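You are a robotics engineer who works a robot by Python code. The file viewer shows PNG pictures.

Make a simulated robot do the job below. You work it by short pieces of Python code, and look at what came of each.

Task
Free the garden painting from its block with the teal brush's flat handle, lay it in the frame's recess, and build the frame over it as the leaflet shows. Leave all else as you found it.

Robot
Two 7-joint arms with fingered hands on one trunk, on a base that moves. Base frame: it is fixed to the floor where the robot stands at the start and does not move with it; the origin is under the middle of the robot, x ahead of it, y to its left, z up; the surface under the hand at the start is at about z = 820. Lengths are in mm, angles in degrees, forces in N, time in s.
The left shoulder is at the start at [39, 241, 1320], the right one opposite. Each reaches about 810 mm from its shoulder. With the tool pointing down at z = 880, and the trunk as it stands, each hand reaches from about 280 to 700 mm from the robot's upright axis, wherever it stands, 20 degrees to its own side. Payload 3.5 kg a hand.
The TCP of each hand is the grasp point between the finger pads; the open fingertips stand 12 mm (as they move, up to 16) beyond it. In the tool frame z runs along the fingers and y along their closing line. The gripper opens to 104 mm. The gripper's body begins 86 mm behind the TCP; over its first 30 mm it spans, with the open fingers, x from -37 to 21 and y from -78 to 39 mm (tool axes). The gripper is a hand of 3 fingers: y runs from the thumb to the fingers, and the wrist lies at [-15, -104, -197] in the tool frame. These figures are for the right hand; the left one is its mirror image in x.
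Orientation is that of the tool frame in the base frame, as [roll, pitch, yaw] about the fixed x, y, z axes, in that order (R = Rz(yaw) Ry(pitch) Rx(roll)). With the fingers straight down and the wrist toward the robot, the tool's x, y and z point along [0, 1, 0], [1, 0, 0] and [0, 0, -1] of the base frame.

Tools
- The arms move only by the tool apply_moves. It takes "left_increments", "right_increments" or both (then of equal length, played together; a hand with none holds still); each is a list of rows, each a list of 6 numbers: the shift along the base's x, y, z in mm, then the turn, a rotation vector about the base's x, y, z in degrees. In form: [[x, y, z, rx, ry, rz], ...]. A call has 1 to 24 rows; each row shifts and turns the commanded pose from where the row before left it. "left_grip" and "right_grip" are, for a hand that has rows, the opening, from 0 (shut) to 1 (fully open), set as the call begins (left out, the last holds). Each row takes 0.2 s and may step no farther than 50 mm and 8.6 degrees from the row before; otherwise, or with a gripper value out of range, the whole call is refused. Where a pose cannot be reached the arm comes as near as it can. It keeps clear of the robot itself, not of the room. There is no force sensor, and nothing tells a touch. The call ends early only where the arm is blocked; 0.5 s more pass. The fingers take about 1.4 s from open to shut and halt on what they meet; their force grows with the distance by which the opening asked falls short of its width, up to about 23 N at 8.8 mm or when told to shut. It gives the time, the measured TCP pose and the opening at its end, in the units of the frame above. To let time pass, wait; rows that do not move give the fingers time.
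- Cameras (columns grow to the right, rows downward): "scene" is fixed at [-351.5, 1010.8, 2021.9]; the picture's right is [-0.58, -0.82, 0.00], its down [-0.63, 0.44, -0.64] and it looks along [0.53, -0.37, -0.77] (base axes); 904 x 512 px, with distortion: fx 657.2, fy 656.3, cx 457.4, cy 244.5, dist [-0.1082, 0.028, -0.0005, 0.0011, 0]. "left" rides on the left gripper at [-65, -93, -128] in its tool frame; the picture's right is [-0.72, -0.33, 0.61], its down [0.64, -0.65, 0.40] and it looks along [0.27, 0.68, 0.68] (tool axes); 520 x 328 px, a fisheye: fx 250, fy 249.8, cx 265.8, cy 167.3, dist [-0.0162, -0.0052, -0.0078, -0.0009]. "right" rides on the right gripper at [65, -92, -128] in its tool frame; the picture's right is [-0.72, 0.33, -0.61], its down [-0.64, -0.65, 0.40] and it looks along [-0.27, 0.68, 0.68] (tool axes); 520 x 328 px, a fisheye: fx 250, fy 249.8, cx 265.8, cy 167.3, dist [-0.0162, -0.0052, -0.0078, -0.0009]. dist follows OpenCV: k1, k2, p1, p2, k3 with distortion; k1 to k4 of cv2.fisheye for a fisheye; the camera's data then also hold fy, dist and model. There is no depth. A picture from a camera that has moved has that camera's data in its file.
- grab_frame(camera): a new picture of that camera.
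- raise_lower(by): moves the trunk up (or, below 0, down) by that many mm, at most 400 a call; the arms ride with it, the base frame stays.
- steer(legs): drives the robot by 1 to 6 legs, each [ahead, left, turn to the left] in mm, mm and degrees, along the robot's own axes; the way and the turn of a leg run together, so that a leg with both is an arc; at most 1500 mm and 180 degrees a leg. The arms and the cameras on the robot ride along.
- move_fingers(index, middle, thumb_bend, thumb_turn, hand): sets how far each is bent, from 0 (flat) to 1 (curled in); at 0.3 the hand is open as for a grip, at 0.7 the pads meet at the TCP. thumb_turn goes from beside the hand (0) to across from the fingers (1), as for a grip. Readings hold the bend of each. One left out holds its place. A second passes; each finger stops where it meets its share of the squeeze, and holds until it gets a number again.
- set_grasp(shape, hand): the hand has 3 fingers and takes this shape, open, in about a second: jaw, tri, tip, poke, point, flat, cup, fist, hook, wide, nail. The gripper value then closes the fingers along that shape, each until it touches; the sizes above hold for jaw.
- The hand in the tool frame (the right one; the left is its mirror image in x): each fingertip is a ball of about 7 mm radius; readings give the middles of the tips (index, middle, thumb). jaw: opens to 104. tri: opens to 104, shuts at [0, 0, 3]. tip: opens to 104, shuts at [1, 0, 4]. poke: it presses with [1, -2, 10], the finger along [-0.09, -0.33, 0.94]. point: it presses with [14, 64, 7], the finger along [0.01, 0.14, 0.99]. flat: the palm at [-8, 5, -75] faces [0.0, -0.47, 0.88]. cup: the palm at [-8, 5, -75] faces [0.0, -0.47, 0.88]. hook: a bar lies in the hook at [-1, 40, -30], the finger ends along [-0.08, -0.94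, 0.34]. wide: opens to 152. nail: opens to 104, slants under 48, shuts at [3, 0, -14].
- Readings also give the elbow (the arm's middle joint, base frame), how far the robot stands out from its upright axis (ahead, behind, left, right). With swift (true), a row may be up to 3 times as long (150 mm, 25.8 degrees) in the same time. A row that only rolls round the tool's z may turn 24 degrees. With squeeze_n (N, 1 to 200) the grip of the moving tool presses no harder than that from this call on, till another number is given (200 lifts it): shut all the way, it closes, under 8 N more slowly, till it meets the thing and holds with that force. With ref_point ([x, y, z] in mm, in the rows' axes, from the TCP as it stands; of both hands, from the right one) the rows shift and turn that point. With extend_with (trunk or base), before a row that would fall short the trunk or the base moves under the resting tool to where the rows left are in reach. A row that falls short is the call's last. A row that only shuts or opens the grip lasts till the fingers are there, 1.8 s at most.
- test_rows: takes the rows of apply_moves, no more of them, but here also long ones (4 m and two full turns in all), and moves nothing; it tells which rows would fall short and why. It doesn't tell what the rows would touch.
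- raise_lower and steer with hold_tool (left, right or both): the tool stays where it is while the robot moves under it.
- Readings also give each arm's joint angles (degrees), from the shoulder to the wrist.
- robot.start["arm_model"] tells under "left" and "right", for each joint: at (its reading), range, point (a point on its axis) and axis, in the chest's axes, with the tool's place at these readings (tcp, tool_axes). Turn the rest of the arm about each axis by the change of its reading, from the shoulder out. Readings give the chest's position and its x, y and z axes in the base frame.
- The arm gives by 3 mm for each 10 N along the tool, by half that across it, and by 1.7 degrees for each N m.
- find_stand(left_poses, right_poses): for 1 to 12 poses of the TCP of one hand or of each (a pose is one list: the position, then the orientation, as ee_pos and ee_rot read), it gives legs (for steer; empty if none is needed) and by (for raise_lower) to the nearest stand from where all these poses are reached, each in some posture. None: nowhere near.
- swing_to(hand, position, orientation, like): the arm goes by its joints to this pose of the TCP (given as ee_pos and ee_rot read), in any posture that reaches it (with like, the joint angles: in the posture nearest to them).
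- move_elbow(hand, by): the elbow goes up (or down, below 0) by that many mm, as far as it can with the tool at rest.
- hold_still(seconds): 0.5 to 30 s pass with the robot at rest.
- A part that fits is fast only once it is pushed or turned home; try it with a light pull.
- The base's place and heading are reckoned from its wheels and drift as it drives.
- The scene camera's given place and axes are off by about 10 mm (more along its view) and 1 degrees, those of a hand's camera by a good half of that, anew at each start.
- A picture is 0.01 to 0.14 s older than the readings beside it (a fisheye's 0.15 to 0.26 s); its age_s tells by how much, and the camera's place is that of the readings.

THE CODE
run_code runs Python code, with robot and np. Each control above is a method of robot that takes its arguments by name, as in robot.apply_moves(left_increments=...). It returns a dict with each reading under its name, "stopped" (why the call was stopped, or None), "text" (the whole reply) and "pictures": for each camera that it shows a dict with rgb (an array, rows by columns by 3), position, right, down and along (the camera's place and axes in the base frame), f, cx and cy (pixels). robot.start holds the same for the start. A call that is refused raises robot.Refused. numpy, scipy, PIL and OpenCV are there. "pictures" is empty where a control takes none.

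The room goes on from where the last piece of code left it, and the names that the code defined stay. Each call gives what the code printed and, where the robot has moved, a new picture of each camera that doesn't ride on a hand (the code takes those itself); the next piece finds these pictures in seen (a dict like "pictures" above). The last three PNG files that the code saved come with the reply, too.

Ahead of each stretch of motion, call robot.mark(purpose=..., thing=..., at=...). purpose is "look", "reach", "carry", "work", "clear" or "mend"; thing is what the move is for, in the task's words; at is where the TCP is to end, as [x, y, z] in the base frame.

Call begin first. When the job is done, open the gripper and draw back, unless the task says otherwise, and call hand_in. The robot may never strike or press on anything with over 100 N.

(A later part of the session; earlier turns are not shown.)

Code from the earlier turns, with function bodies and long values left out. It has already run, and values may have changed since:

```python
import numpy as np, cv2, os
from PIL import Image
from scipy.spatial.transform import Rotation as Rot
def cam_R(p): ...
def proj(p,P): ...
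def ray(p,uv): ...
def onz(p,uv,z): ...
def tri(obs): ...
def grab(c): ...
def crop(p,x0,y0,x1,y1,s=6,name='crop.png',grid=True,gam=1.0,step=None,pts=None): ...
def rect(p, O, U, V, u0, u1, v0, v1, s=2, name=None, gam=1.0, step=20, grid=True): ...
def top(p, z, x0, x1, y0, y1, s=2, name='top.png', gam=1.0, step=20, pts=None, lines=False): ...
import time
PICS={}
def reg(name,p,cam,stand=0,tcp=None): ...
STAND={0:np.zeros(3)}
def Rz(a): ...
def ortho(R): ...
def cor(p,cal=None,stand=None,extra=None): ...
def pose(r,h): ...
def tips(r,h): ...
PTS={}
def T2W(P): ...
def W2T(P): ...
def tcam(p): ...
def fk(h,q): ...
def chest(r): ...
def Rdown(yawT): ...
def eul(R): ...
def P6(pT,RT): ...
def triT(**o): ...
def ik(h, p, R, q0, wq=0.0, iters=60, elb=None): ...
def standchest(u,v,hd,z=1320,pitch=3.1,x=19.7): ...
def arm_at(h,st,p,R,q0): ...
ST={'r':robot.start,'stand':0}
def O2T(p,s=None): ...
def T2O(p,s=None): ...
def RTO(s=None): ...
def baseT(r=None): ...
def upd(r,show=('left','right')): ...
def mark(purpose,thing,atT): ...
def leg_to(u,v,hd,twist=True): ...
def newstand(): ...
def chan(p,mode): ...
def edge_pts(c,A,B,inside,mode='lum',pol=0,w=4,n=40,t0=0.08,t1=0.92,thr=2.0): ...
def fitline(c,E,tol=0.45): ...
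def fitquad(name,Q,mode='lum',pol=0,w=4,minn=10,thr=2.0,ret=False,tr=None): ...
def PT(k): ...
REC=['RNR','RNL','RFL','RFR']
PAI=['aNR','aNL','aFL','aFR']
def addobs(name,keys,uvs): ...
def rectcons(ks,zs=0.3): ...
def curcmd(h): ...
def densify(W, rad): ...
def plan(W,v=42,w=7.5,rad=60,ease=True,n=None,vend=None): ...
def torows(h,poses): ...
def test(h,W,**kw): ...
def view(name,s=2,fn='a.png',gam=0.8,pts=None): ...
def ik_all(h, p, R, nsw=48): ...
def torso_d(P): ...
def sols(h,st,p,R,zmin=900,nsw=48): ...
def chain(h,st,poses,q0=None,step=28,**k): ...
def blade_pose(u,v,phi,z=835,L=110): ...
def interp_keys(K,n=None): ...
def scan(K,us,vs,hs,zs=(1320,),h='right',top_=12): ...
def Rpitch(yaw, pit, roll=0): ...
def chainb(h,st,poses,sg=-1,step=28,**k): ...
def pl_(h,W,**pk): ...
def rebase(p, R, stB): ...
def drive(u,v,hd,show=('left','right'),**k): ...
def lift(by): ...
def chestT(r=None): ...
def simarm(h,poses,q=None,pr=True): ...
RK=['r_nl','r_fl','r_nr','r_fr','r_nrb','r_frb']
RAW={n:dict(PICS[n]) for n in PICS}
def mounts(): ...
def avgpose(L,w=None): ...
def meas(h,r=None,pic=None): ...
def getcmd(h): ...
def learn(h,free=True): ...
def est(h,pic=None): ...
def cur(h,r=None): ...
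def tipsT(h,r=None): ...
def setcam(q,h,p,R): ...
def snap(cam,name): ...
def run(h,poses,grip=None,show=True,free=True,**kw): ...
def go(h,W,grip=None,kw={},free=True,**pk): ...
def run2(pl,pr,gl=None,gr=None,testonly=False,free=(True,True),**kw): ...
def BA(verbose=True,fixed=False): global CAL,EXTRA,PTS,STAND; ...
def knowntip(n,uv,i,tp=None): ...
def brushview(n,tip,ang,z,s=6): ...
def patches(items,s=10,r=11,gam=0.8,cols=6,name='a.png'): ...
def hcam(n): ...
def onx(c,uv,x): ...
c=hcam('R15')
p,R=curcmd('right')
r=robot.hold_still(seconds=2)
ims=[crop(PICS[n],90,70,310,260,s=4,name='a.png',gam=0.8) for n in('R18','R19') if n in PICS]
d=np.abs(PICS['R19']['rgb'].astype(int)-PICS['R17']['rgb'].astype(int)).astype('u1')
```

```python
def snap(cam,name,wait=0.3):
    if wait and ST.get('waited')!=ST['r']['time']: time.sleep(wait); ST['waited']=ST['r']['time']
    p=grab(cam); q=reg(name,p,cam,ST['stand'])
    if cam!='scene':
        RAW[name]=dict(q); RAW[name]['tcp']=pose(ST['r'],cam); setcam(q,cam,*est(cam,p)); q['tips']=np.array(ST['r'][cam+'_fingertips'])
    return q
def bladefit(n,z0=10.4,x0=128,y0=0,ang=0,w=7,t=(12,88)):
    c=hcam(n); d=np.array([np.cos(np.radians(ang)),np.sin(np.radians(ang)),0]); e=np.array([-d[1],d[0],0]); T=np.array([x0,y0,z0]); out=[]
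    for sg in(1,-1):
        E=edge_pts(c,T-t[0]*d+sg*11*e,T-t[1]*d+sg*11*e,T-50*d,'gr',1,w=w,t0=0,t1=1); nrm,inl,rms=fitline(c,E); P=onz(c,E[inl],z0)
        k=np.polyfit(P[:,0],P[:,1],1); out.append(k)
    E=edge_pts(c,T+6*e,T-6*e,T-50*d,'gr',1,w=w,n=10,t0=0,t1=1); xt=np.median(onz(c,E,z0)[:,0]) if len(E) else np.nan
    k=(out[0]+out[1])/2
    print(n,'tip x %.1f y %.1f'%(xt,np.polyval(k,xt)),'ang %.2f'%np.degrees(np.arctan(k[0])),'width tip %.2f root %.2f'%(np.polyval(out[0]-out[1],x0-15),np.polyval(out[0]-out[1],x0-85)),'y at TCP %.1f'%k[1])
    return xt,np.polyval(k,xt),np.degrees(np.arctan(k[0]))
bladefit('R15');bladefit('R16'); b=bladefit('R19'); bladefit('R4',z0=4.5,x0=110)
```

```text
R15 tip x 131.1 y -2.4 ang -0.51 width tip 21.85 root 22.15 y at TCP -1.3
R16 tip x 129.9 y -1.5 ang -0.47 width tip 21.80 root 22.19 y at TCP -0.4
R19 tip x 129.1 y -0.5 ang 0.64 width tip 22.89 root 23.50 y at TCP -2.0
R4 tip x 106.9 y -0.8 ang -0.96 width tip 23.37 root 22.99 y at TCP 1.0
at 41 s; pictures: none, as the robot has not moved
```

```python
mark('mend','teal brush',[744,-166,842])
p,R=curcmd('right')
W=[(p+[-3,0,16],R),([744,-166,858],Rdown(89.5)),([744,-166,842.3],Rdown(89.5))]
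go('right',W,v=16,w=6,rad=12,vend=5)
snap('right','R20'); bladefit('R20')
crop(PICS['R20'],90,60,330,280,s=4.5,name='a.png',gam=0.8,pts=proj(tcam('R20'),[PT(k) for k in RK]))
print(ST['r']['right_fingertips'])
```

```text
right t 43.2 [ 744.6 -166.   843.1] z [ 0.001 -0.001 -1.   ] y [ 0.008  1.    -0.001] w 18.1 elb [ 603. -373. 1251.] q [40, 89, -84, 86, 158, -29, -100]
   err [ 0.9 -0.   1.2] [-0.12 -0.05  0.05]
R20 tip x 130.1 y 0.5 ang 1.12 width tip 23.07 root 23.08 y at TCP -2.0
[[6.2, 15.2, 3.8], [-11.2, 14.9, 4.6], [0.2, -18.6, 3.4]]
at 43 s; pictures: scene, a.png
```

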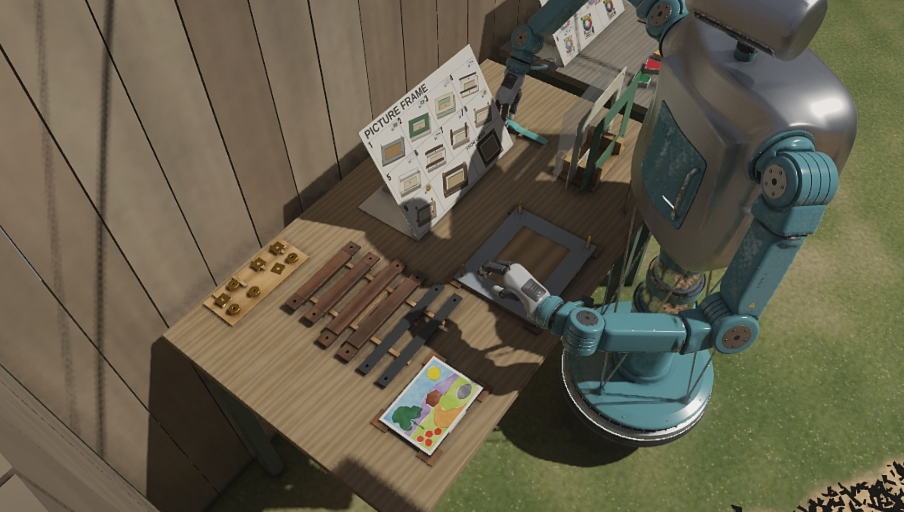

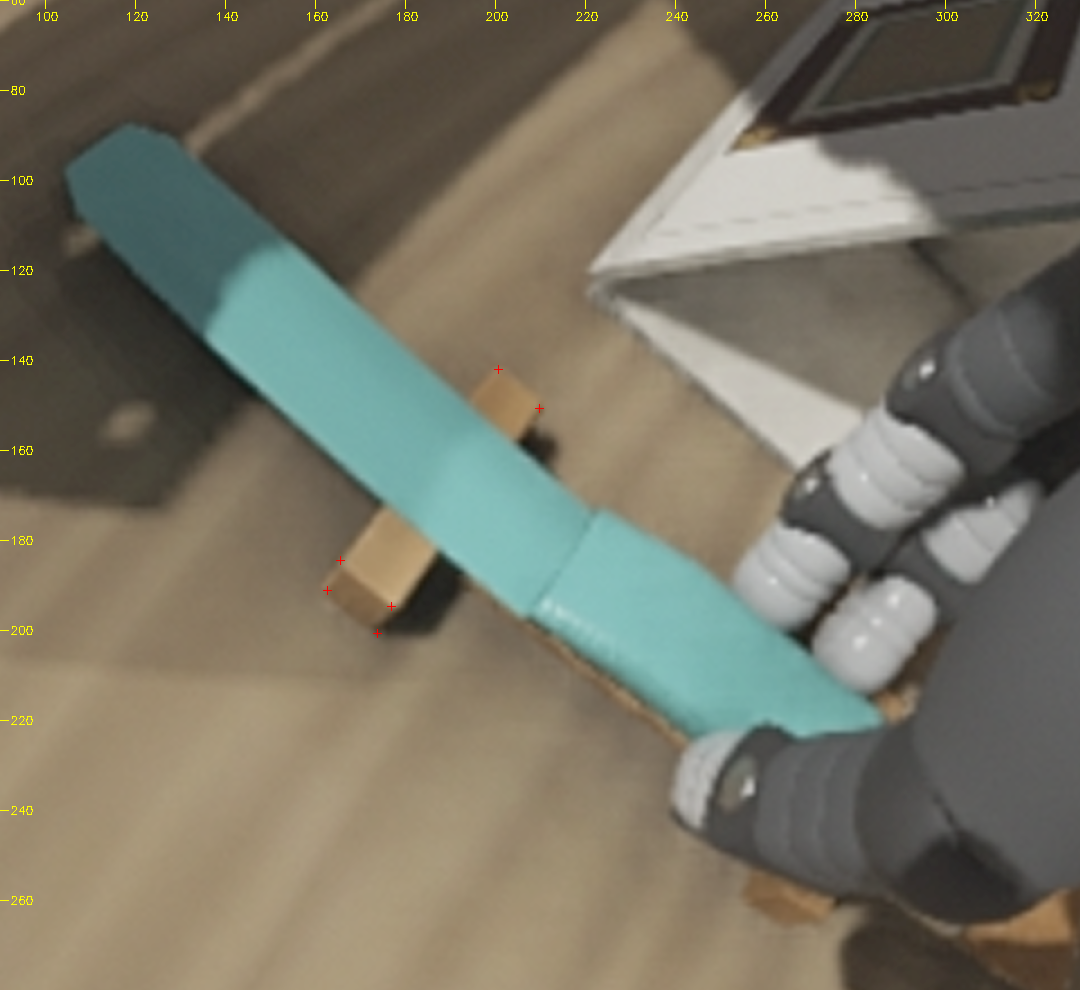

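```python
def Rx(a): return Rot.from_euler('x',a,degrees=True).as_matrix()
def Ry(a): return Rot.from_euler('y',a,degrees=True).as_matrix()
p,R=curcmd('right')
run('right',[(p,R)],grip=0.29,show=False)
Rg=Rx(2)@Rdown(90)
go('right',[([744,-167.3,838.8],Rg)],n=2,ease=False)
snap('right','R21')
p,R=curcmd('right'); r=run('right',[(p,R)],grip=0.0,free=False,squeeze_n=4)
print(r['right_fingertips'],r['right_bend'])
snap('right','R22')
r=go('right',[(p+[0,0,5],R)],n=2,ease=False)
print(r['right_fingertips'],r['right_bend'])
snap('right','R23')
for n in('R21','R22','R23'): bladefit(n,z0=7.3)
ims=[crop(PICS[n],90,60,330,280,s=2.8,name='a.png',gam=0.8) for n in('R21','R22','R23')]
Image.fromarray(np.hstack(ims)).save('a.png')
```

```text
right t 45.3 [ 744.2 -167.7  838.8] z [-0.001  0.032 -0.999] y [0.    0.999 0.032] w 28.2 elb [ 607. -375. 1246.] q [39, 89, -85, 84, 165, -30, -108]
   err [ 0.2 -0.6  0. ] [-0.23  0.05 -0.04]
right t 46.4 [ 744.  -167.6  838.8] z [-0.001  0.031 -1.   ] y [0.    1.    0.031] w 20.4 elb [ 607. -375. 1246.] q [39, 89, -85, 84, 164, -30, -108]
   err [-0.1 -0.2  0. ] [-0.18  0.03 -0.  ]
[[6.1, 16.1, 3.6], [-10.9, 17.2, 3.9], [0.7, -17.6, 2.6]] [0.63, 0.62, 0.62, 1.0]
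right t 47.1 [ 744.5 -167.5  844.3] z [ 0.     0.032 -1.   ] y [0.    1.    0.032] w 20.2 elb [ 604. -379. 1249.] q [39, 90, -85, 85, 164, -30, -106]
   err [ 0.8 -0.2  0.7] [-0.23 -0.03 -0.02]
[[6.1, 16.1, 3.6], [-10.9, 17.2, 3.9], [0.7, -17.6, 2.6]] [0.63, 0.62, 0.62, 1.0]
R21 tip x 130.4 y 3.8 ang 1.75 width tip 22.81 root 23.01 y at TCP -0.2
R22 tip x 130.3 y 3.2 ang 1.21 width tip 23.07 root 23.33 y at TCP 0.5
R23 tip x 132.1 y 5.7 ang 2.38 width tip 23.15 root 23.66 y at TCP 0.2
at 47 s; pictures: scene
```

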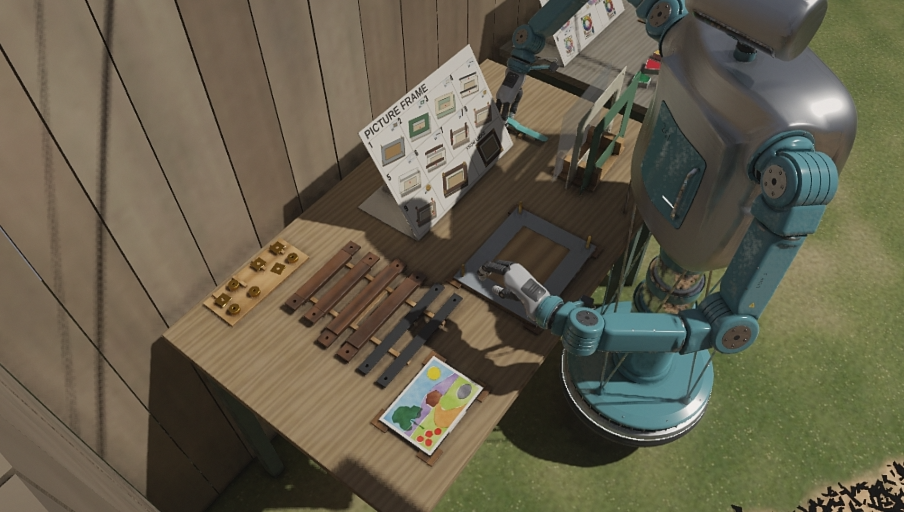

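```python
def gr_lin(a): 
    a=(a/255.)**1.0*255; return a[...,1]-a[...,0]
def bladefit(n,z0=10.4,x0=128,y0=0,ang=0,w=7,t=(12,88),pr=True):
    c=hcam(n); d=np.array([np.cos(np.radians(ang)),np.sin(np.radians(ang)),0]); e=np.array([-d[1],d[0],0]); T=np.array([x0,y0,z0]); out=[]
    for sg in(1,-1):
        E=edge_pts(c,T-t[0]*d+sg*11*e,T-t[1]*d+sg*11*e,T-50*d,gr_lin,1,w=w,t0=0,t1=1); nrm,inl,rms=fitline(c,E); P=onz(c,E[inl],z0)
        k=np.polyfit(P[:,0],P[:,1],1); out.append(k)
    E=edge_pts(c,T+5*e,T-5*e,T-50*d,gr_lin,1,w=w,n=10,t0=0,t1=1); xt=np.median(onz(c,E,z0)[:,0]) if len(E) else np.nan
    k=(out[0]+out[1])/2
    if pr: print(n,'tip x %.1f y %.1f'%(xt,np.polyval(k,xt)),'ang %.2f'%np.degrees(np.arctan(k[0])),'width tip %.2f root %.2f'%(np.polyval(out[0]-out[1],x0-15),np.polyval(out[0]-out[1],x0-85)),'y at TCP %.1f'%k[1])
    return xt,np.polyval(k,xt),np.degrees(np.arctan(k[0]))
for n in('R15','R16','R19','R20'): bladefit(n)
for n in('R21','R22','R23'): bladefit(n,z0=7.3,ang=1.5,y0=3.5)
ims=[crop(PICS[n],90,60,330,280,s=2.8,name='tmp.jpg',gam=0.8) for n in('R21','R22','R23')]
Image.fromarray(np.hstack(ims)).save('b.png')
```

```text
R15 tip x 131.1 y -2.4 ang -0.51 width tip 21.71 root 21.97 y at TCP -1.2
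R16 tip x 129.9 y -1.4 ang -0.46 width tip 21.63 root 22.02 y at TCP -0.4
R19 tip x 128.9 y -0.0 ang 0.62 width tip 21.68 root 22.12 y at TCP -1.4
R20 tip x 129.7 y 0.6 ang 0.83 width tip 21.79 root 22.18 y at TCP -1.3
R21 tip x 130.0 y 4.0 ang 1.51 width tip 21.46 root 22.00 y at TCP 0.6
R22 tip x 129.9 y 3.4 ang 0.98 width tip 21.74 root 22.20 y at TCP 1.2
R23 tip x 131.8 y 5.9 ang 2.15 width tip 21.99 root 22.48 y at TCP 0.9
at 47 s; pictures: none, as the robot has not moved
```

```python
p,R=curcmd('right')
r=run('right',[(p,R)],grip=0.0,squeeze_n=8); print(r['right_fingertips'],r['right_bend'])
snap('right','R24'); bladefit('R24',z0=7.3,ang=2,y0=5.5,x0=131)
ims=[crop(PICS[n],90,60,330,280,s=4,name='tmp.jpg',gam=0.8) for n in('R23','R24')]
Image.fromarray(np.hstack(ims)).save('a.png')
```

```text
right t 47.8 [ 744.4 -167.2  844.2] z [-0.     0.032 -0.999] y [0.001 0.999 0.032] w 19.3 elb [ 608. -375. 1250.] q [39, 90, -85, 85, 164, -30, -106]
   err [0.3 0.5 0.4] [-0.13  0.03 -0.03]
[[6.1, 16.1, 3.6], [-10.9, 17.2, 3.9], [-0.3, -17.2, 3.6]] [0.63, 0.63, 0.62, 1.0]
R24 tip x 131.5 y 4.1 ang 1.34 width tip 21.60 root 22.31 y at TCP 1.0
at 48 s; pictures: scene, a.png
```

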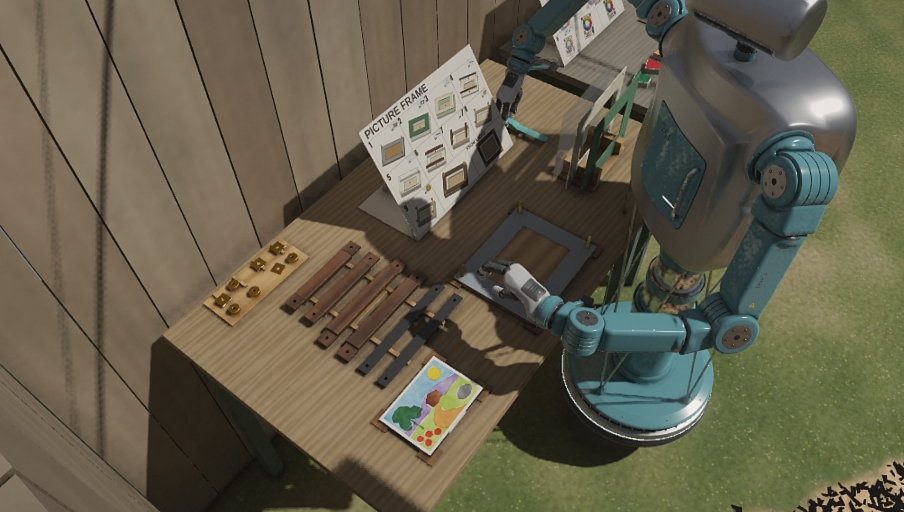

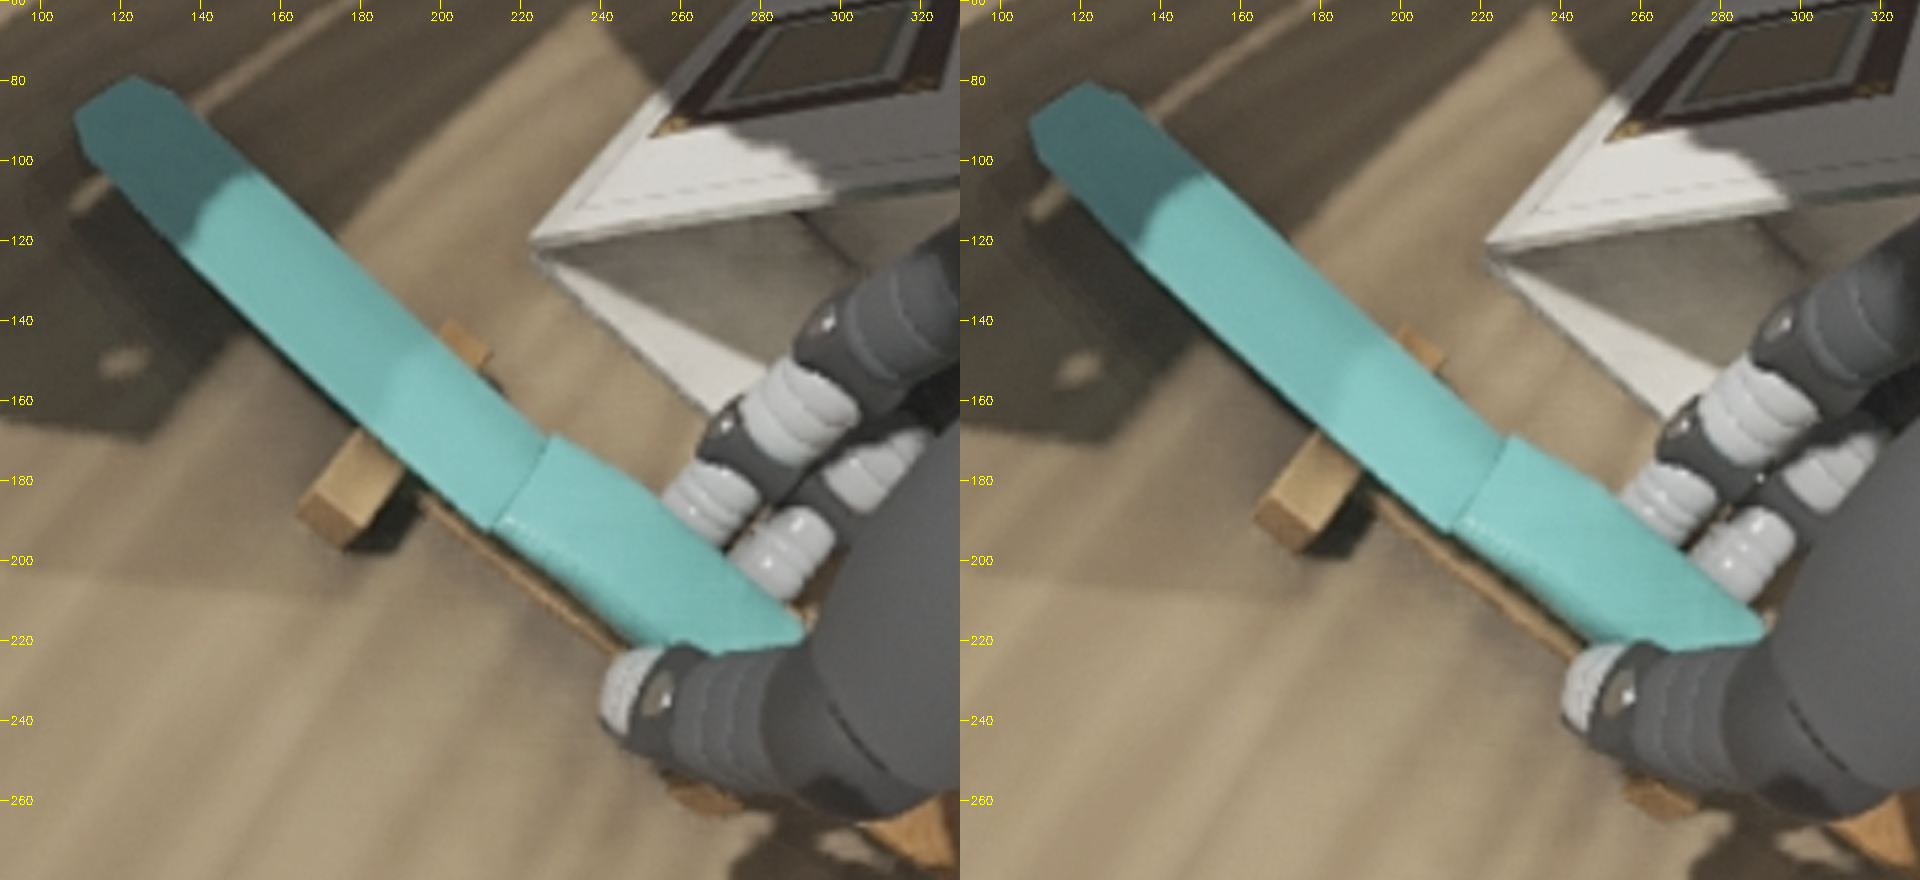

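```python
p,R=curcmd('right')
r=run('right',[(p,R)]*3,grip=0.0,squeeze_n=13); print(r['right_fingertips'],r['right_bend'])
snap('right','R25'); bladefit('R25',z0=7.3,ang=1.5,y0=4,x0=131)
ims=[crop(PICS[n],90,60,330,280,s=4,name='tmp.jpg',gam=0.8) for n in('R24','R25')]
Image.fromarray(np.hstack(ims)).save('a.png')
```

```text
right t 48.5 [ 744.4 -167.1  844.2] z [-0.     0.032 -0.999] y [0.001 0.999 0.032] w 18.2 elb [ 605. -375. 1246.] q [39, 90, -85, 85, 164, -30, -106]
   err [0.2 0.4 0.3] [-0.1   0.02 -0.02]
[[7.0, 14.8, 4.3], [-10.9, 17.2, 3.9], [-0.7, -17.5, 3.0]] [0.64, 0.63, 0.63, 1.0]
R25 tip x 130.6 y -0.0 ang -0.40 width tip 21.45 root 22.34 y at TCP 0.9
at 49 s; pictures: scene, a.png
```

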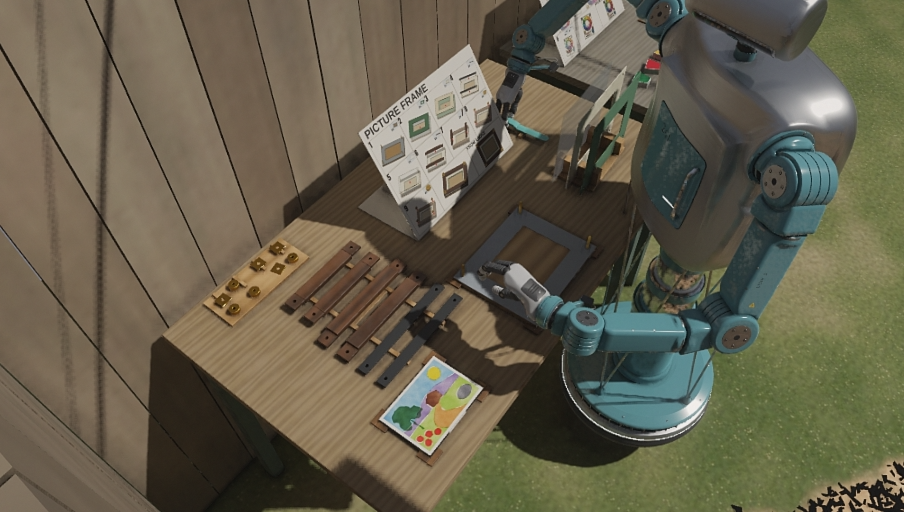

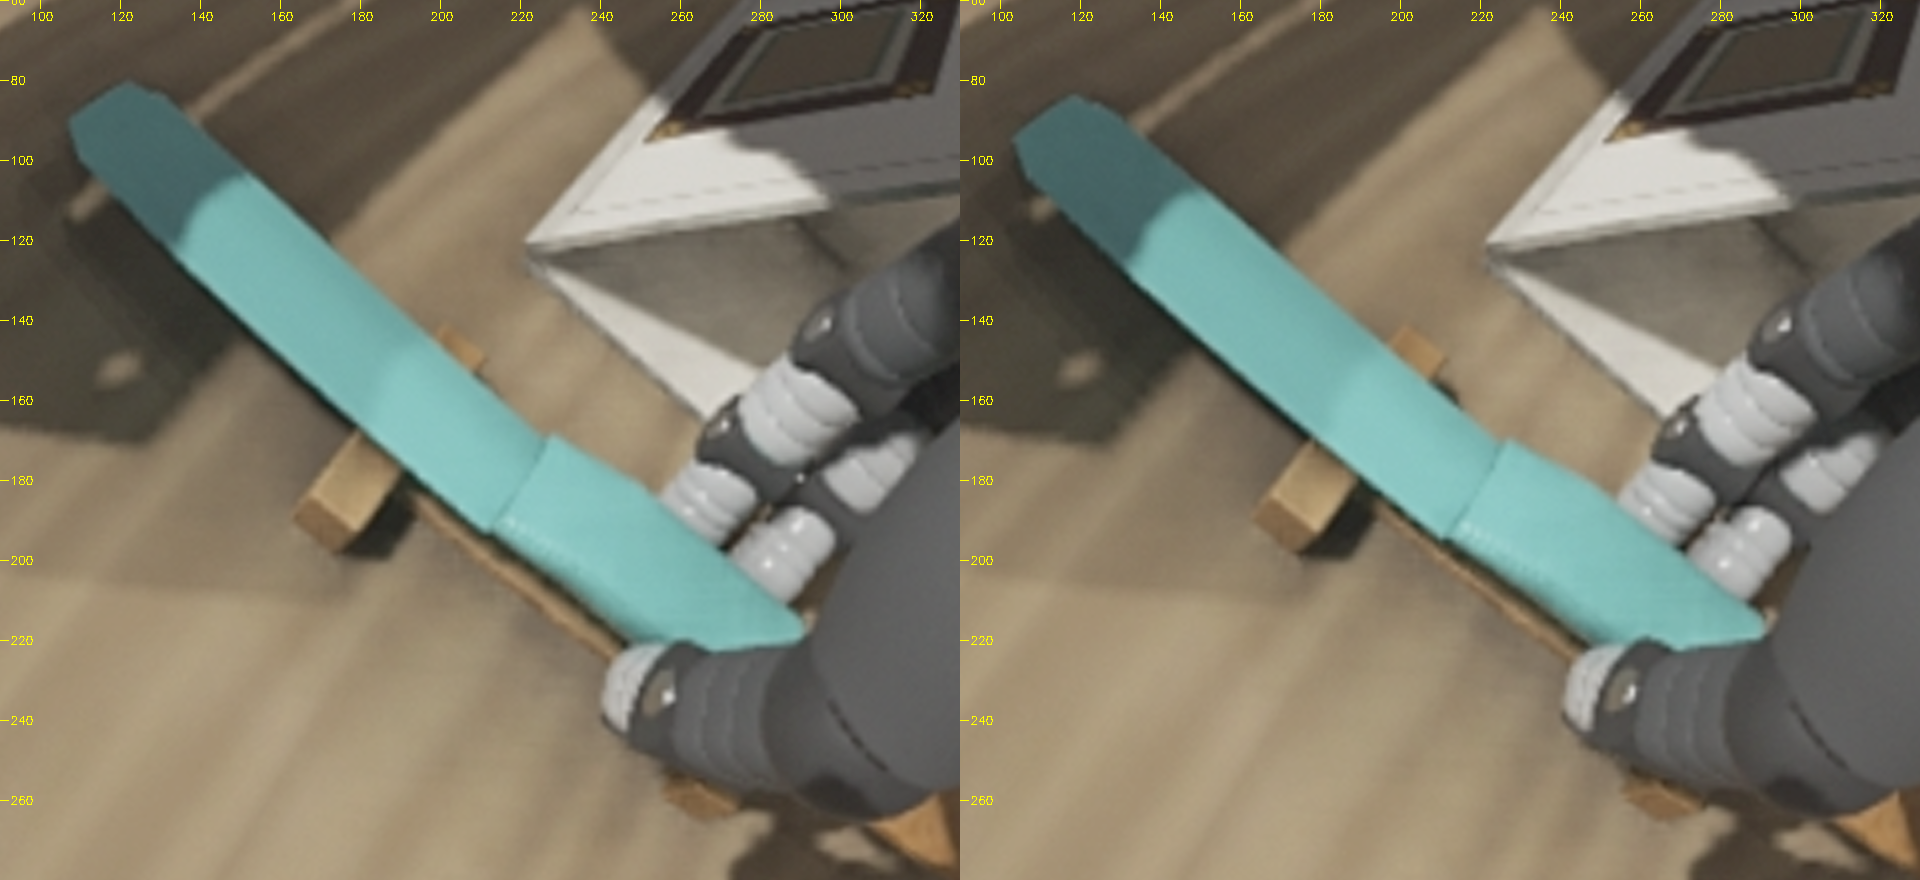

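```python
snap('right','R26'); bladefit('R26',z0=7.3,ang=0,y0=0,x0=131)
def blade_pose(u,v,phi,z=837,L=130):
    d=np.array([np.cos(np.radians(phi)),np.sin(np.radians(phi)),0]); return np.array([u,v,z])-L*d,Rdown(phi-90)
for phi in (45,):
  K=[(315,630,phi),(350,650,phi),(350,705,55),(350,555,55),(350,555,90),(450,555,120),(450,705,120)]
  ps=[blade_pose(*k) for k in interp_keys(K)]; res=[]
  for z,pit,x in ((1320,3.1,19.7),(1275,4.5,29.5)):
    for u in (-200,-170,-140,-110,-80):
      for v in range(450,601,50):
        for hd in (-5,5,15,25,35):
            st=(u,v,hd,z,pit,x)
            n,c,L=chainb('right',st,ps)
            nl=len(sols('left',st,[330,760,872],Rpitch(-30,50))[0])
            res.append((n,min(c) if c else 0,nl,u,v,hd,z))
  res.sort(reverse=True); print(phi,len(ps),res[:14])
WR=[([744,-175,900],Rx(2)@Rdown(90)),([725,-180,1040],Rx(2)@Rdown(85)),([670,-80,1085],Rdown(70)),([590,140,1060],Rdown(49))]
test('right',WR,v=32,w=6,rad=60)
ps=pl_('right',WR,v=32,w=6,rad=60)
o=simarm('right',ps,pr=False)
for (p,R),x in zip(ps,o): print(p.round(0),(p+R@[130,0,6]).round(0),(p+R@[-85,0,0]).round(0),x[2][3].round(0))
```

```text
R26 tip x 130.6 y -0.1 ang -0.43 width tip 21.42 root 22.35 y at TCP 0.9
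45 21 [(21, 14, 0, -200, 600, 35, 1320), (21, 9, 35, -110, 600, 5, 1320), (21, 9, 34, -140, 600, 15, 1320), (21, 9, 29, -170, 600, 25, 1320), (21, 8, 0, -170, 600, 35, 1320), (21, 8, 0, -200, 550, 35, 1320), (21, 8, 0, -200, 500, 35, 1320), (21, 7, 38, -170, 550, 25, 1320), (21, 7, 26, -200, 600, 25, 1275), (21, 6, 36, -140, 600, 5, 1275), (21, 5, 34, -110, 500, 15, 1320), (21, 5, 34, -170, 600, 15, 1275), (21, 5, 34, -170, 550, 15, 1275), (21, 5, 34, -200, 550, 25, 1275)]
18 rows: every row is in reach
right fingertips at the last pose, as now bent (base frame): [[493.0, 360.0, 1057.0], [510.0, 356.0, 1057.0], [490.0, 327.0, 1058.0]]
[ 744. -169.  860.] [ 614. -169.  854.] [ 829. -169.  860.] [ 601. -383. 1260.]
[ 744. -173.  891.] [ 614. -173.  885.] [ 829. -173.  891.] [ 592. -394. 1281.]
[ 741. -176.  923.] [ 611. -174.  917.] [ 826. -177.  923.] [ 581. -404. 1303.]
[ 737. -177.  954.] [ 607. -172.  949.] [ 822. -180.  954.] [ 569. -411. 1324.]
[ 732. -178.  986.] [ 602. -171.  980.] [ 817. -183.  986.] [ 556. -417. 1346.]
[ 725. -173. 1016.] [ 596. -163. 1011.] [ 810. -180. 1016.] [ 543. -420. 1366.]
[ 715. -159. 1042.] [ 586. -142. 1037.] [ 799. -170. 1042.] [ 533. -417. 1389.]
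[ 701. -136. 1060.] [ 574. -110. 1054.] [ 784. -153. 1059.] [ 529. -406. 1414.]
[ 687. -110. 1070.] [ 561.  -75. 1065.] [ 769. -132. 1070.] [ 531. -384. 1440.]
[ 673.  -82. 1077.] [ 550.  -40. 1071.] [ 754. -109. 1077.] [ 536. -352. 1466.]
[ 661.  -53. 1080.] [ 540.   -4. 1074.] [ 740.  -85. 1080.] [ 541. -311. 1490.]
[ 649.  -23. 1079.] [ 532.   32. 1073.] [ 726.  -60. 1079.] [ 545. -266. 1506.]
[ 639.    6. 1075.] [ 524.   68. 1069.] [ 713.  -34. 1075.] [ 555. -244. 1503.]
[ 628.   36. 1072.] [ 516.  103. 1066.] [ 701.   -8. 1072.] [ 567. -228. 1496.]
[ 617.   66. 1068.] [ 509.  138. 1062.] [ 688.   18. 1068.] [ 578. -212. 1488.]
[ 606.   95. 1065.] [ 502.  173. 1059.] [ 674.   45. 1065.] [ 588. -197. 1478.]
[ 595.  125. 1062.] [ 495.  208. 1056.] [ 661.   71. 1062.] [ 598. -183. 1467.]
[ 590.  140. 1060.] [ 492.  225. 1054.] [ 654.   84. 1060.] [ 603. -176. 1460.]
at 49 s; pictures: scene
```

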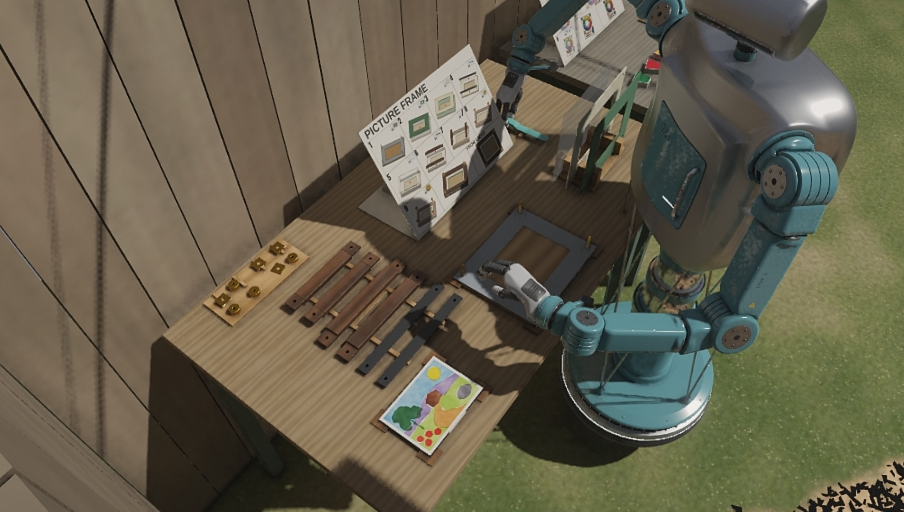

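```python
mark('carry','teal brush',[590,140,1060])
go('right',WR,v=32,w=6,rad=60)
snap('right','R27'); bladefit('R27',z0=7.3,ang=0,y0=0,x0=131); view('R27',pts=[PT(k) for k in REC])
```

```text
right t 55.4 [ 590.2  139.7 1060.5] z [-0.002 -0.001 -1.   ] y [ 0.656  0.754 -0.002] w 18.1 elb [ 650. -174. 1381.] q [-53, 134, 49, 130, 56, -60, 95]
   err [ 0.2 -0.4  0.7] [-0.08  0.22 -0.05]
R27 tip x 132.0 y 5.3 ang 1.54 width tip 22.13 root 22.09 y at TCP 1.7
at 55 s; pictures: scene, a.png
```

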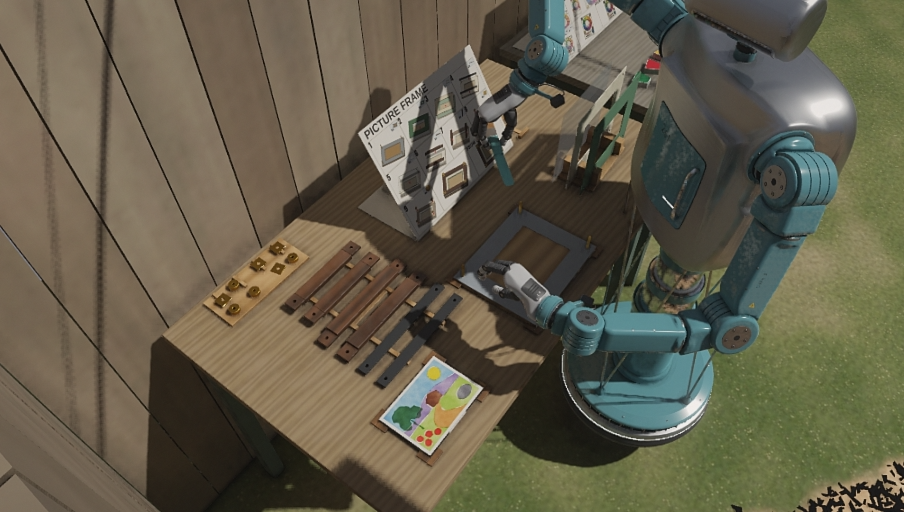

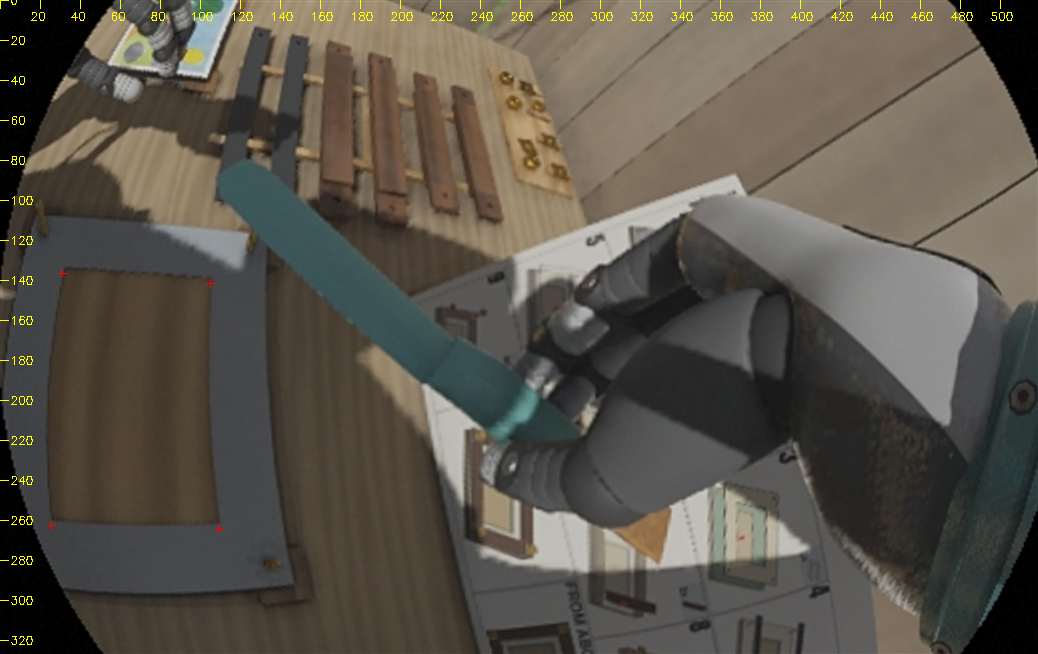

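```python
mark('carry','teal brush',[230,540,900])
drive(-160,580,13)
snap('right','R28');snap('left','L28');snap('scene','S28'); bladefit('R28',z0=7.3,ang=1.5,y0=4,x0=131)
view('R28',pts=[PT(k) for k in PTS]); view('L28',fn='b.png',pts=[PT(k) for k in PTS])
```

```text
left t 59.7 [330.9 789.1 954.4] z [ 0.589 -0.489 -0.644] y [ 0.495 -0.412  0.765] w 26.5 elb [-108.  920.  991.] q [14, 16, -9, 91, 94, -44, -75]
right t 59.7 [ 315.5  489.4 1060.3] z [-0.002  0.002 -1.   ] y [ 0.976  0.218 -0.002] w 18.8 elb [ 174.  199. 1378.] q [-53, 134, 49, 130, 56, -60, 95]
leg [67.9, 728.4, -35.7] base [-163.   578.    12.1]
R28 tip x 130.3 y 5.0 ang 1.33 width tip 21.59 root 22.24 y at TCP 1.9
at 60 s; pictures: scene, a.png, b.png
```

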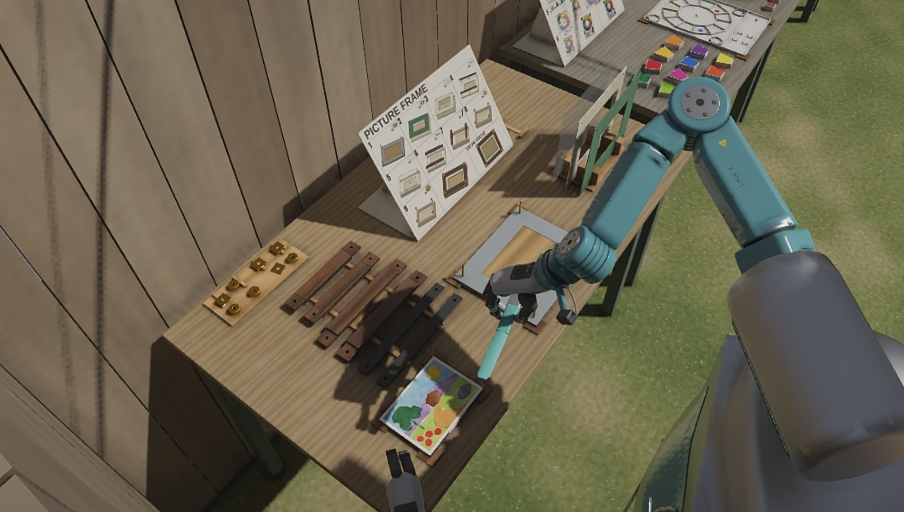

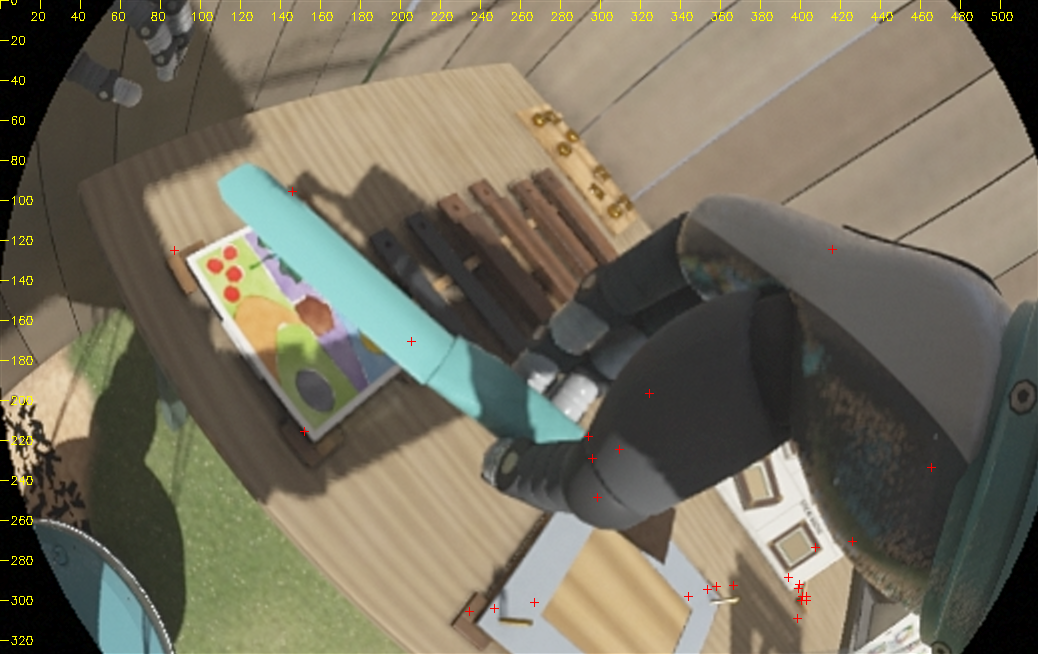

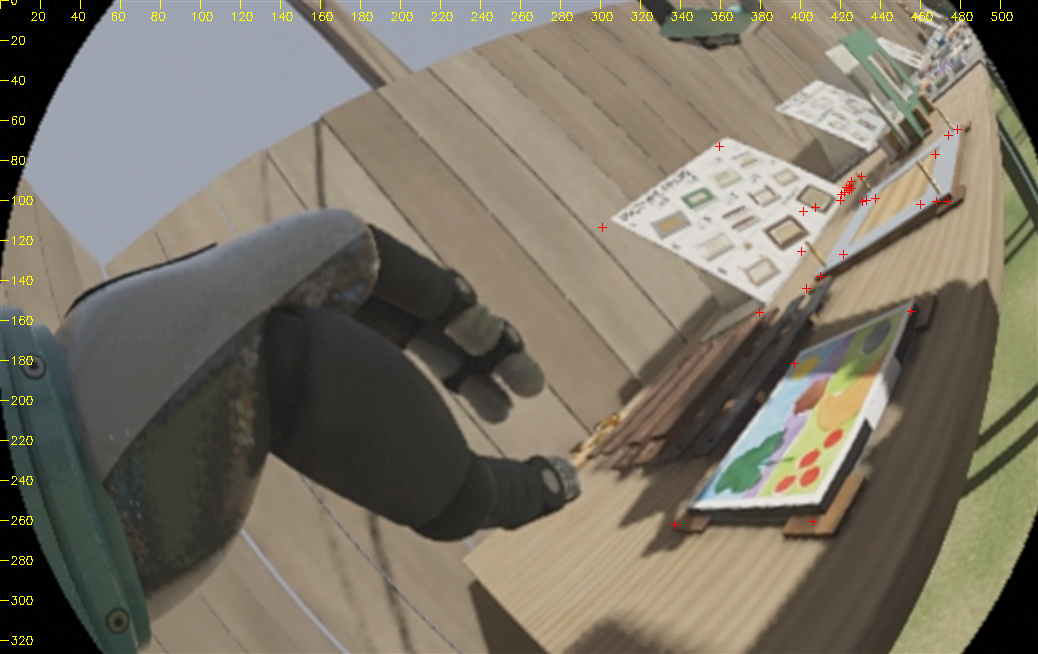

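```python
addobs('L28',PAI,[(455.5,150.5),(410,252),(345,254),(398.5,176)])
addobs('R28',['aNR','aNL','ONL','RNL'],[(156.5,220),(92.5,129),(238,310.5),(271.5,305)])
addobs('L28',['lfTL','lfTR','lfBL'],[(304.5,109),(363,68.5),(383,151.5)])
sol=BA(verbose=False)
addobs('L28',PAI,fitquad('L28',[PT(k) for k in PAI],'blue',1,w=2.5))
addobs('R28',PAI[:2],fitquad('R28',[PT(k) for k in PAI],'blue',1,w=2.5,tr=[None,(0.05,0.45),None,(0.3,0.95)])[:2])
sol=BA(); print(baseT())
for k in PAI+REC: print(k,PT(k).round(1))
crop(PICS['L28'],335,135,485,280,s=9,name='a.png',gam=0.6)
crop(PICS['L28'],415,165,465,230,s=20,name='b.png',gam=0.7,step=5)
crop(PICS['R28'],75,110,185,240,s=9,name='c.png',gam=0.6)
```

```text
L28 [(34, np.float64(0.22)), (40, np.float64(0.12)), (33, np.float64(0.19)), (40, np.float64(0.06))] [[0.5, -2.3], [-0.1, -1.0], [-0.9, -0.8], [-0.1, -1.5]]
R28 [(32, np.float64(0.13)), (40, np.float64(0.04)), (10, np.float64(0.21)), (40, np.float64(0.09))] [[-0.0, 0.2], [0.1, -0.5], [0.6, -0.1], [2.3, -1.8]]
cost 65.6 440 204
scene [-5.14 -2.37  3.88  0.27  0.51  0.24]
left [ 2.09  0.63  4.08  0.57 -0.5  -0.53]
right [ 0.66  1.74  5.59  0.63  0.38 -0.11]
stand 3 [ 9.38 12.93 -1.32]
[-164.04149301  580.21482943   13.07919511]
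aNR [334.9 542.5 832. ]
aNL [335.2 719.  831.9]
aFL [461.6 718.8 832. ]
aFR [461.2 542.2 832. ]
RNR [372.8 129.6 832.6]
RNL [373.1 310.  832.7]
RFL [503.1 309.7 832.7]
RFR [502.6 129.4 832.6]
at 60 s; pictures: a.png, b.png, c.png
```

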